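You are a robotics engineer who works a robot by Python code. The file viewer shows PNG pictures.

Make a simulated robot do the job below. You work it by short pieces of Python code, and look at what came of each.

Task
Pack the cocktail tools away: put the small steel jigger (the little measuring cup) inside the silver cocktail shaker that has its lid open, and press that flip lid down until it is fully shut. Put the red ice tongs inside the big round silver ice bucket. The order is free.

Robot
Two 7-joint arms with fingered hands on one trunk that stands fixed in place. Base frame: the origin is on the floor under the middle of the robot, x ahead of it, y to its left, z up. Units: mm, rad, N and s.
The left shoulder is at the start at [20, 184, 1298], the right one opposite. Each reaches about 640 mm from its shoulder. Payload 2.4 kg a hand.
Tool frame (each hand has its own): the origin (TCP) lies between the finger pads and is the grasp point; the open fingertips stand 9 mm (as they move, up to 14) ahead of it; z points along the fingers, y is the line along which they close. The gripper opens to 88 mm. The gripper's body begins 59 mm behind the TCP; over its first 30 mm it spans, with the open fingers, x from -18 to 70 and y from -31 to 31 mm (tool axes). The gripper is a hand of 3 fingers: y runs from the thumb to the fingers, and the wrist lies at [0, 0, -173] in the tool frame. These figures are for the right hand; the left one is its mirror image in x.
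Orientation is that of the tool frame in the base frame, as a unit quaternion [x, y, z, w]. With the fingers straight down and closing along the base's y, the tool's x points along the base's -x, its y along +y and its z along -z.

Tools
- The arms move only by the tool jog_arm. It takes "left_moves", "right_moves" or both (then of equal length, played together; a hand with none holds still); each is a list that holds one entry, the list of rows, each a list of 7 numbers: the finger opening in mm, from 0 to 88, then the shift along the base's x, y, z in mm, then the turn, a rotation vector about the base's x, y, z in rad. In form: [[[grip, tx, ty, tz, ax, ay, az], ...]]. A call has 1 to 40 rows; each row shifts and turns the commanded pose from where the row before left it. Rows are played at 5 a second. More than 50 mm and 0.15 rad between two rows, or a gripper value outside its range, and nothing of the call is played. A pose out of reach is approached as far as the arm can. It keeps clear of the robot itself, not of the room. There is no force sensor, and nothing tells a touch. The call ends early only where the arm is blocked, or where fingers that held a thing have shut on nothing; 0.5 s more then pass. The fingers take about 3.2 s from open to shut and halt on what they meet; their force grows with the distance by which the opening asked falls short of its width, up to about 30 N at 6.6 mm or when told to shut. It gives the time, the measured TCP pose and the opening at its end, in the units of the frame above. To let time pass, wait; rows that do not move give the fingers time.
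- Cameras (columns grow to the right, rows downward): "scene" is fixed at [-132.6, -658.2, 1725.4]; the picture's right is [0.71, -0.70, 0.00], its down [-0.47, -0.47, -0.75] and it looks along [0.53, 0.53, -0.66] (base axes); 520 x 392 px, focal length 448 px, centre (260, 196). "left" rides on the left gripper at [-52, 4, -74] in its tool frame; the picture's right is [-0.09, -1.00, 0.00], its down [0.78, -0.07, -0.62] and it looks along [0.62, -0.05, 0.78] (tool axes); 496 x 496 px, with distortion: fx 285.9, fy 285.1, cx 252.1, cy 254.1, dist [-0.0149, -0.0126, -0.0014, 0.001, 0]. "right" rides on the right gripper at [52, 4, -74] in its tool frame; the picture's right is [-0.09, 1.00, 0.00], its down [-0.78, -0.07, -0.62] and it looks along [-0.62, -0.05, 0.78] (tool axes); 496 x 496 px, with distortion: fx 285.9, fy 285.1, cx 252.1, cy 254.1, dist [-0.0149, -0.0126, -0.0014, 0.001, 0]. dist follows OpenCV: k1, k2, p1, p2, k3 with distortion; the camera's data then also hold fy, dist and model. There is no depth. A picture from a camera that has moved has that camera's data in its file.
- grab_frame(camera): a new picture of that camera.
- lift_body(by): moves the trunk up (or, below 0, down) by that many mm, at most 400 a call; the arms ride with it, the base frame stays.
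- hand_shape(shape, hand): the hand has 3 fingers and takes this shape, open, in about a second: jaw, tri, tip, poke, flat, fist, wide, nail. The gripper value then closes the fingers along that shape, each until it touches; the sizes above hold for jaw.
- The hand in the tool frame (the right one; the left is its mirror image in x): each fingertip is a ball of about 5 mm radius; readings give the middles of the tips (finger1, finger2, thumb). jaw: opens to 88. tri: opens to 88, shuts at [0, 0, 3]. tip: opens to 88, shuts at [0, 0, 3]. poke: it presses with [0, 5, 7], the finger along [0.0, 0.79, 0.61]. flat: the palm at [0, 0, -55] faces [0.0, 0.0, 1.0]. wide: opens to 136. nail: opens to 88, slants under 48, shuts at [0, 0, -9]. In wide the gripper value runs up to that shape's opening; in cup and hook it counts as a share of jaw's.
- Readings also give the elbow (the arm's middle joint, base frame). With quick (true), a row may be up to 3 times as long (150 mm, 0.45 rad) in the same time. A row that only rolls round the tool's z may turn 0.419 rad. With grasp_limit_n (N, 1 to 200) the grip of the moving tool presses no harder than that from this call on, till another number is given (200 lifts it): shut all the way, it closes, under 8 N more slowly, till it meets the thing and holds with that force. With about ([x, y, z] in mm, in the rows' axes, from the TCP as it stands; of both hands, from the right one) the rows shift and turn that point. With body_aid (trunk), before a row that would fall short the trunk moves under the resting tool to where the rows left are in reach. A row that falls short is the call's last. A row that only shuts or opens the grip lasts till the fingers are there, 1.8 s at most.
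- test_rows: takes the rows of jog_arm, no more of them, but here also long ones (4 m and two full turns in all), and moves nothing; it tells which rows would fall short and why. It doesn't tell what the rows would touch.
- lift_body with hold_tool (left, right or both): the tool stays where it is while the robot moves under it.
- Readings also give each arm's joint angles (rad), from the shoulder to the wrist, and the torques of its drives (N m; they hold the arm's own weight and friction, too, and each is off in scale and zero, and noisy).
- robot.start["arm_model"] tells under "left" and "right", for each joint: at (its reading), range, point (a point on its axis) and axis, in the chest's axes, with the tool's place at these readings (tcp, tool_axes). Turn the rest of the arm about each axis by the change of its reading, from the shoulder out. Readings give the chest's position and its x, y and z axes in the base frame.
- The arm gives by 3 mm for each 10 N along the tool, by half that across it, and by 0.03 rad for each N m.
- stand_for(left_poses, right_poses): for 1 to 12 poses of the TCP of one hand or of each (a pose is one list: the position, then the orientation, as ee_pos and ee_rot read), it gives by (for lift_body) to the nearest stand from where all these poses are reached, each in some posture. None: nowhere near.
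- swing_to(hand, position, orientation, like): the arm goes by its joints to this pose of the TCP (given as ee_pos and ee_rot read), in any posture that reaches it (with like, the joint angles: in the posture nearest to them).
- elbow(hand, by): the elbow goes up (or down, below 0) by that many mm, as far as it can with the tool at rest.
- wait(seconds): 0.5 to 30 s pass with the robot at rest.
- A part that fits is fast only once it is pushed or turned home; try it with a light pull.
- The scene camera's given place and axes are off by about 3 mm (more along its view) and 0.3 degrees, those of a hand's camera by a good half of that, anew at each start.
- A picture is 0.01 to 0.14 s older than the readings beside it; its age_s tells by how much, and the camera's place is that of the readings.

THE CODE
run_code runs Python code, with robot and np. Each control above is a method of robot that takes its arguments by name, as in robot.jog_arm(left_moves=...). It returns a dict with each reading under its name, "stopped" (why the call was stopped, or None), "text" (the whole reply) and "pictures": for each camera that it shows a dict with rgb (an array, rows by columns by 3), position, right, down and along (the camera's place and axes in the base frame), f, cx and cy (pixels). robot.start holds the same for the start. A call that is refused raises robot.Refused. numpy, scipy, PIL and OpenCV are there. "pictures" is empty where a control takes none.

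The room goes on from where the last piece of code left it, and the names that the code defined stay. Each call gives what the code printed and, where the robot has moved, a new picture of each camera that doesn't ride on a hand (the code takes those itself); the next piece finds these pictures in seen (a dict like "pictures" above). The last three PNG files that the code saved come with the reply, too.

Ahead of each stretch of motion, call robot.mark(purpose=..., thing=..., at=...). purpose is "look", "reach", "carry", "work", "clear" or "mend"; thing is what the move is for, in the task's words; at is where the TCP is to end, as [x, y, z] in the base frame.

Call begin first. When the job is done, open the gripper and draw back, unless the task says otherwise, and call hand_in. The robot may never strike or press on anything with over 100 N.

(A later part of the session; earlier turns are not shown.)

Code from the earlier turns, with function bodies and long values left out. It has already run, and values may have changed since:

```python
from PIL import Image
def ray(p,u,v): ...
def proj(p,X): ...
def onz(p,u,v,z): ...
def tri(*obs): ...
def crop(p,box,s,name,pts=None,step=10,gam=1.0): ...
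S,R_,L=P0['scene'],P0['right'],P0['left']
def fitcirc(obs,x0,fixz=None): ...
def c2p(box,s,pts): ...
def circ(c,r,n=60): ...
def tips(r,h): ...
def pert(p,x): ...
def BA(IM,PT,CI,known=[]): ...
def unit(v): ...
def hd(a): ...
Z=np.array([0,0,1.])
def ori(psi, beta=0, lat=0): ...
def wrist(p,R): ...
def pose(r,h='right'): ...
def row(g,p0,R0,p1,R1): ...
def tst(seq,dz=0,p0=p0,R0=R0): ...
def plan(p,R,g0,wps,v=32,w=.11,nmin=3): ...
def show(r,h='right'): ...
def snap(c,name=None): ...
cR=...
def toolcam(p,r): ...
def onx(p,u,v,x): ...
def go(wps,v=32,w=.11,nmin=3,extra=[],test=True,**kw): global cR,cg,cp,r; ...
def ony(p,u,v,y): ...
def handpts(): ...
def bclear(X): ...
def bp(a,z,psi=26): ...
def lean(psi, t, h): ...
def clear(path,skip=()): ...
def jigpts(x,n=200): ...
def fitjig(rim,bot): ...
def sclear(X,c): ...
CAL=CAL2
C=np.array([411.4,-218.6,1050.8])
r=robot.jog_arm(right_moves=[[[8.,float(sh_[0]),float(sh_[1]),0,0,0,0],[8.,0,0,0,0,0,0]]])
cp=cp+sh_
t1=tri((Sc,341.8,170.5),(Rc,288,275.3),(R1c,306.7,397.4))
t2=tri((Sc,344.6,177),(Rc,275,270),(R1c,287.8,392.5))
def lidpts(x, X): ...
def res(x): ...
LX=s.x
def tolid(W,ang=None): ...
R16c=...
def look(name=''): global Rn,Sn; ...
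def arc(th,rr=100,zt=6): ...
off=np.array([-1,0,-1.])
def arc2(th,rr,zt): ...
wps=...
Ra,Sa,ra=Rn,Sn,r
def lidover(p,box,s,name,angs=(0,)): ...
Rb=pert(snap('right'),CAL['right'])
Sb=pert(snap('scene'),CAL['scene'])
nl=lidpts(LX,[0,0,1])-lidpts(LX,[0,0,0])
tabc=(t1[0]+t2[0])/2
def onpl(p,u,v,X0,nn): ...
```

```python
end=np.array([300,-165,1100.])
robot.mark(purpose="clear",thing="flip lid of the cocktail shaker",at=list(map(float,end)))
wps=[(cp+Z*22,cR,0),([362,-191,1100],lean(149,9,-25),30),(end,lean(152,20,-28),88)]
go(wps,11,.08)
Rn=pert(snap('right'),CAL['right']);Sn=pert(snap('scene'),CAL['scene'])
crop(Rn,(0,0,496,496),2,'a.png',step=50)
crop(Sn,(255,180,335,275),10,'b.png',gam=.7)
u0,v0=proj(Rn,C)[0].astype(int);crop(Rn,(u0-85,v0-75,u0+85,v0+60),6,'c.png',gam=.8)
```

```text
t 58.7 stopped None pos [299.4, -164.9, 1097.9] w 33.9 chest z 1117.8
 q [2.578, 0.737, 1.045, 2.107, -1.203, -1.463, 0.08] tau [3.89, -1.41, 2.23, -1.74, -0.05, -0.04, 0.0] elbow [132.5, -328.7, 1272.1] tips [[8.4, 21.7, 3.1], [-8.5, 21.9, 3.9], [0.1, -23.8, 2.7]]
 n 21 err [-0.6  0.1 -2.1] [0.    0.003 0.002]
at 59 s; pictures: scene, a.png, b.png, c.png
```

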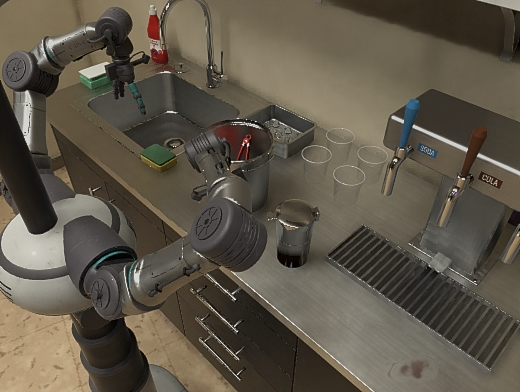

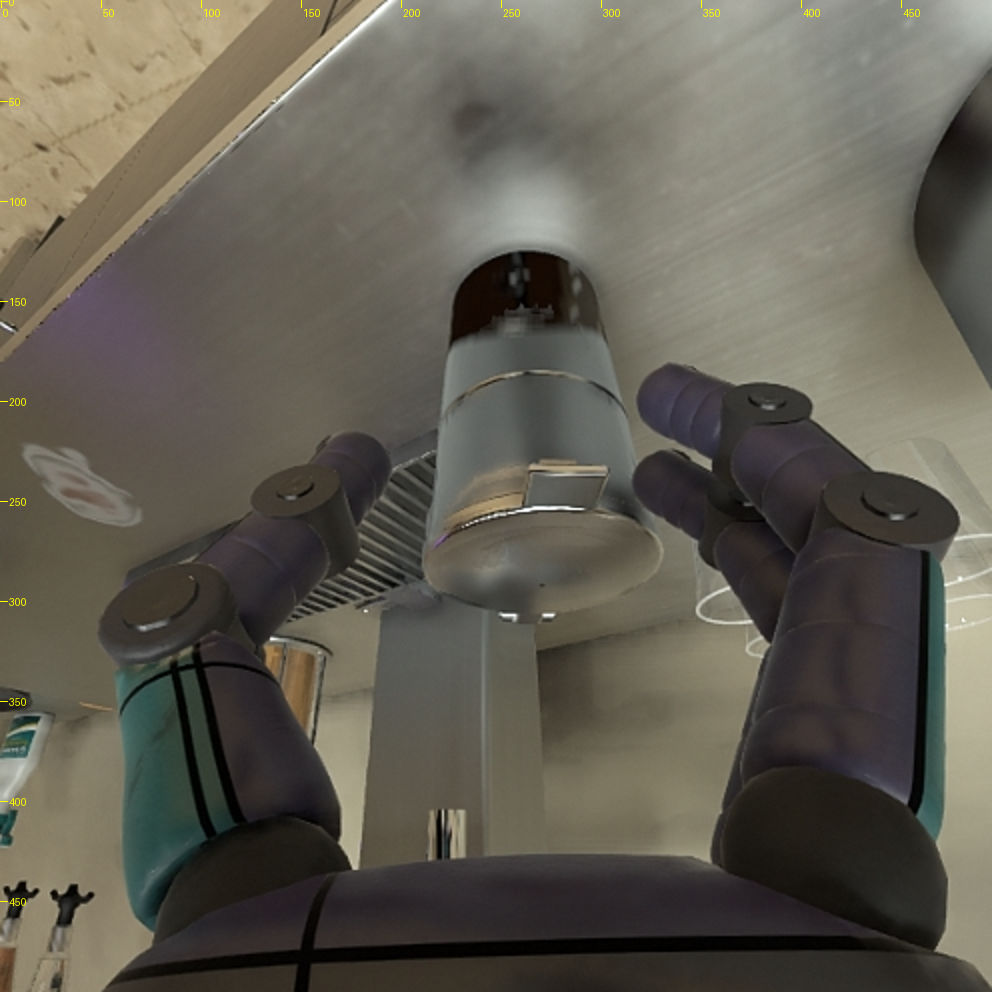

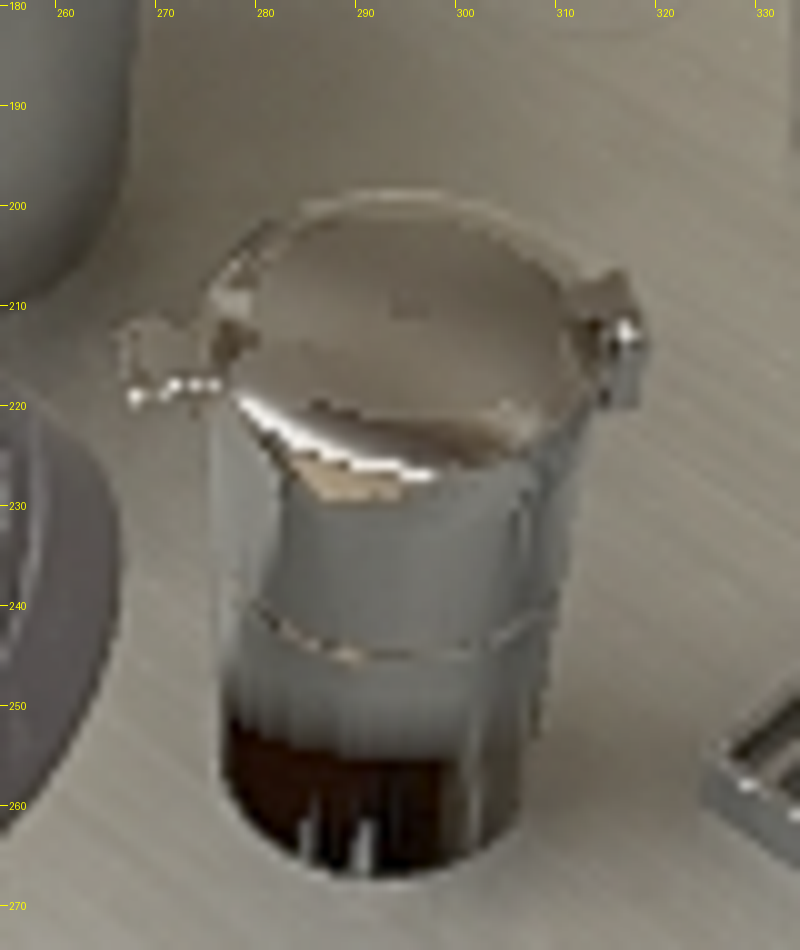

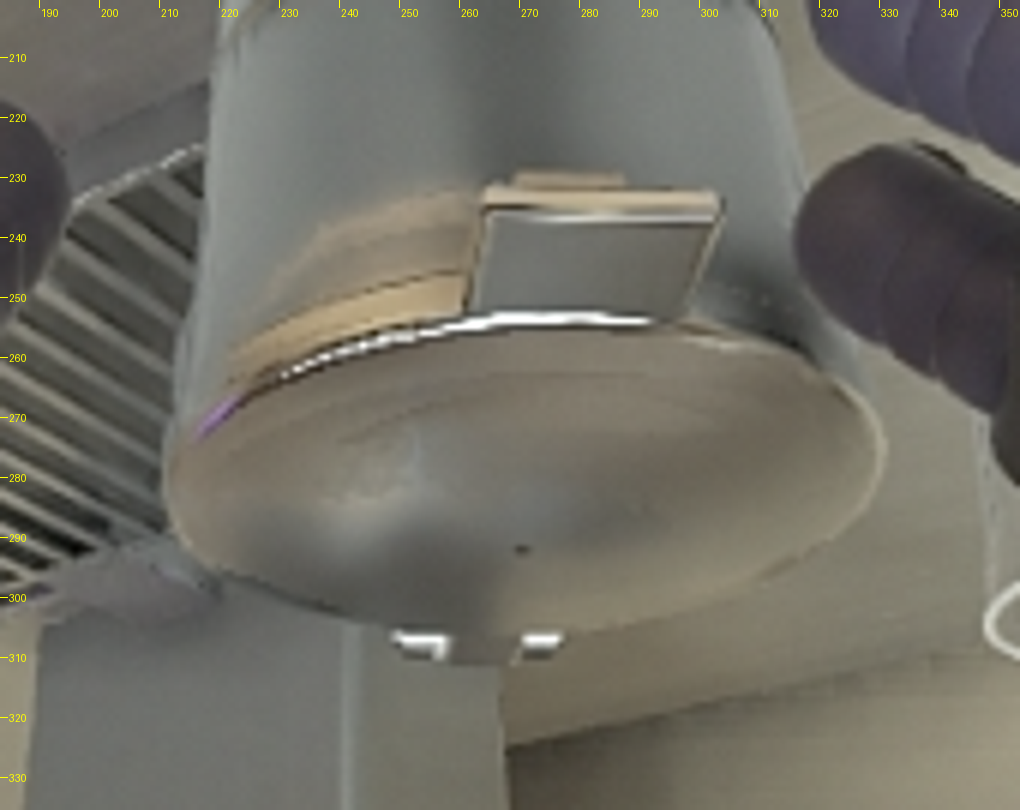

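```python
r=robot.wait(seconds=1.5);show(r)
Rn=pert(snap('right'),CAL['right']);Sn=pert(snap('scene'),CAL['scene'])
crop(Rn,(u0-85,v0-75,u0+85,v0+60),5,'a.png',circ(C,43.5,60),gam=.8)
Image.fromarray(np.hstack([S['rgb'][95:290,130:420],Sn['rgb'][95:290,130:420]])).resize((1450,488),Image.LANCZOS).save('b.png')
```

```text
t 60.9 stopped None pos [299.4, -164.9, 1097.8] w 87.5 chest z 1117.8
 q [2.576, 0.737, 1.045, 2.107, -1.203, -1.463, 0.08] tau [4.16, -1.68, 2.27, -1.59, -0.06, -0.01, 0.03] elbow [132.5, -328.7, 1272.1] tips [[7.6, 48.9, 4.5], [-8.1, 48.4, 2.9], [0.6, -50.6, 2.6]]
at 61 s; pictures: scene, a.png, b.png
```

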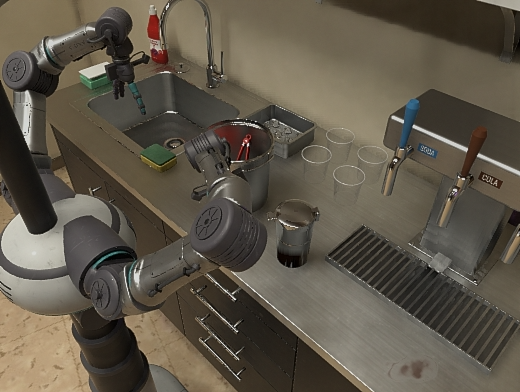

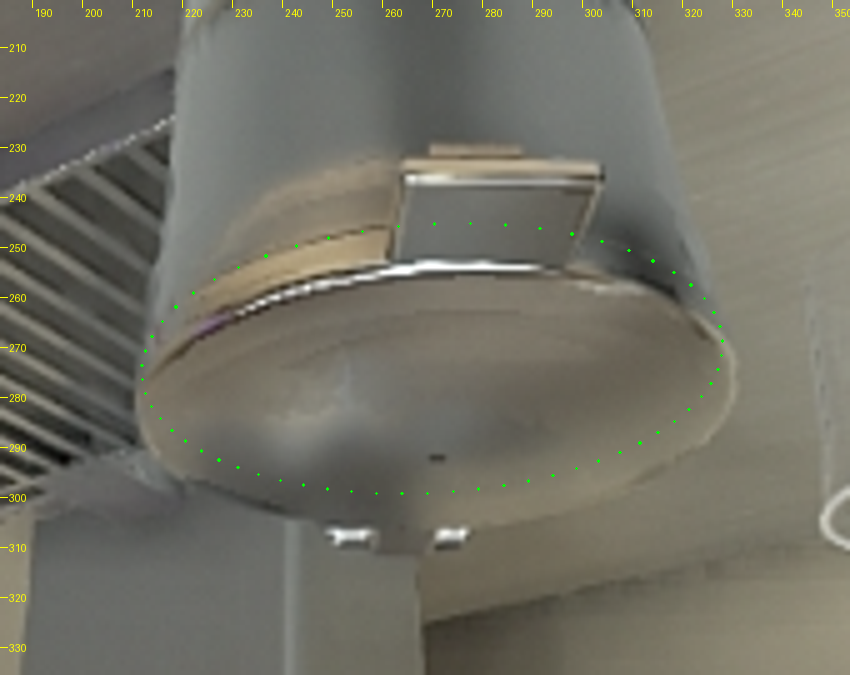

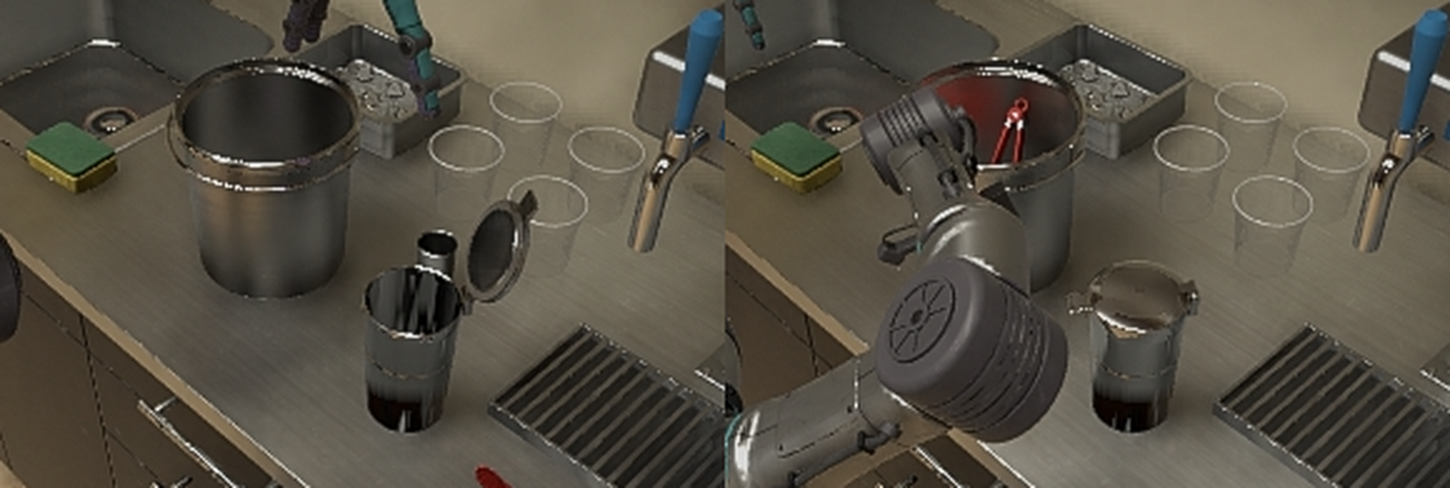

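Request:
hand_in()

```text
Handed in.
```

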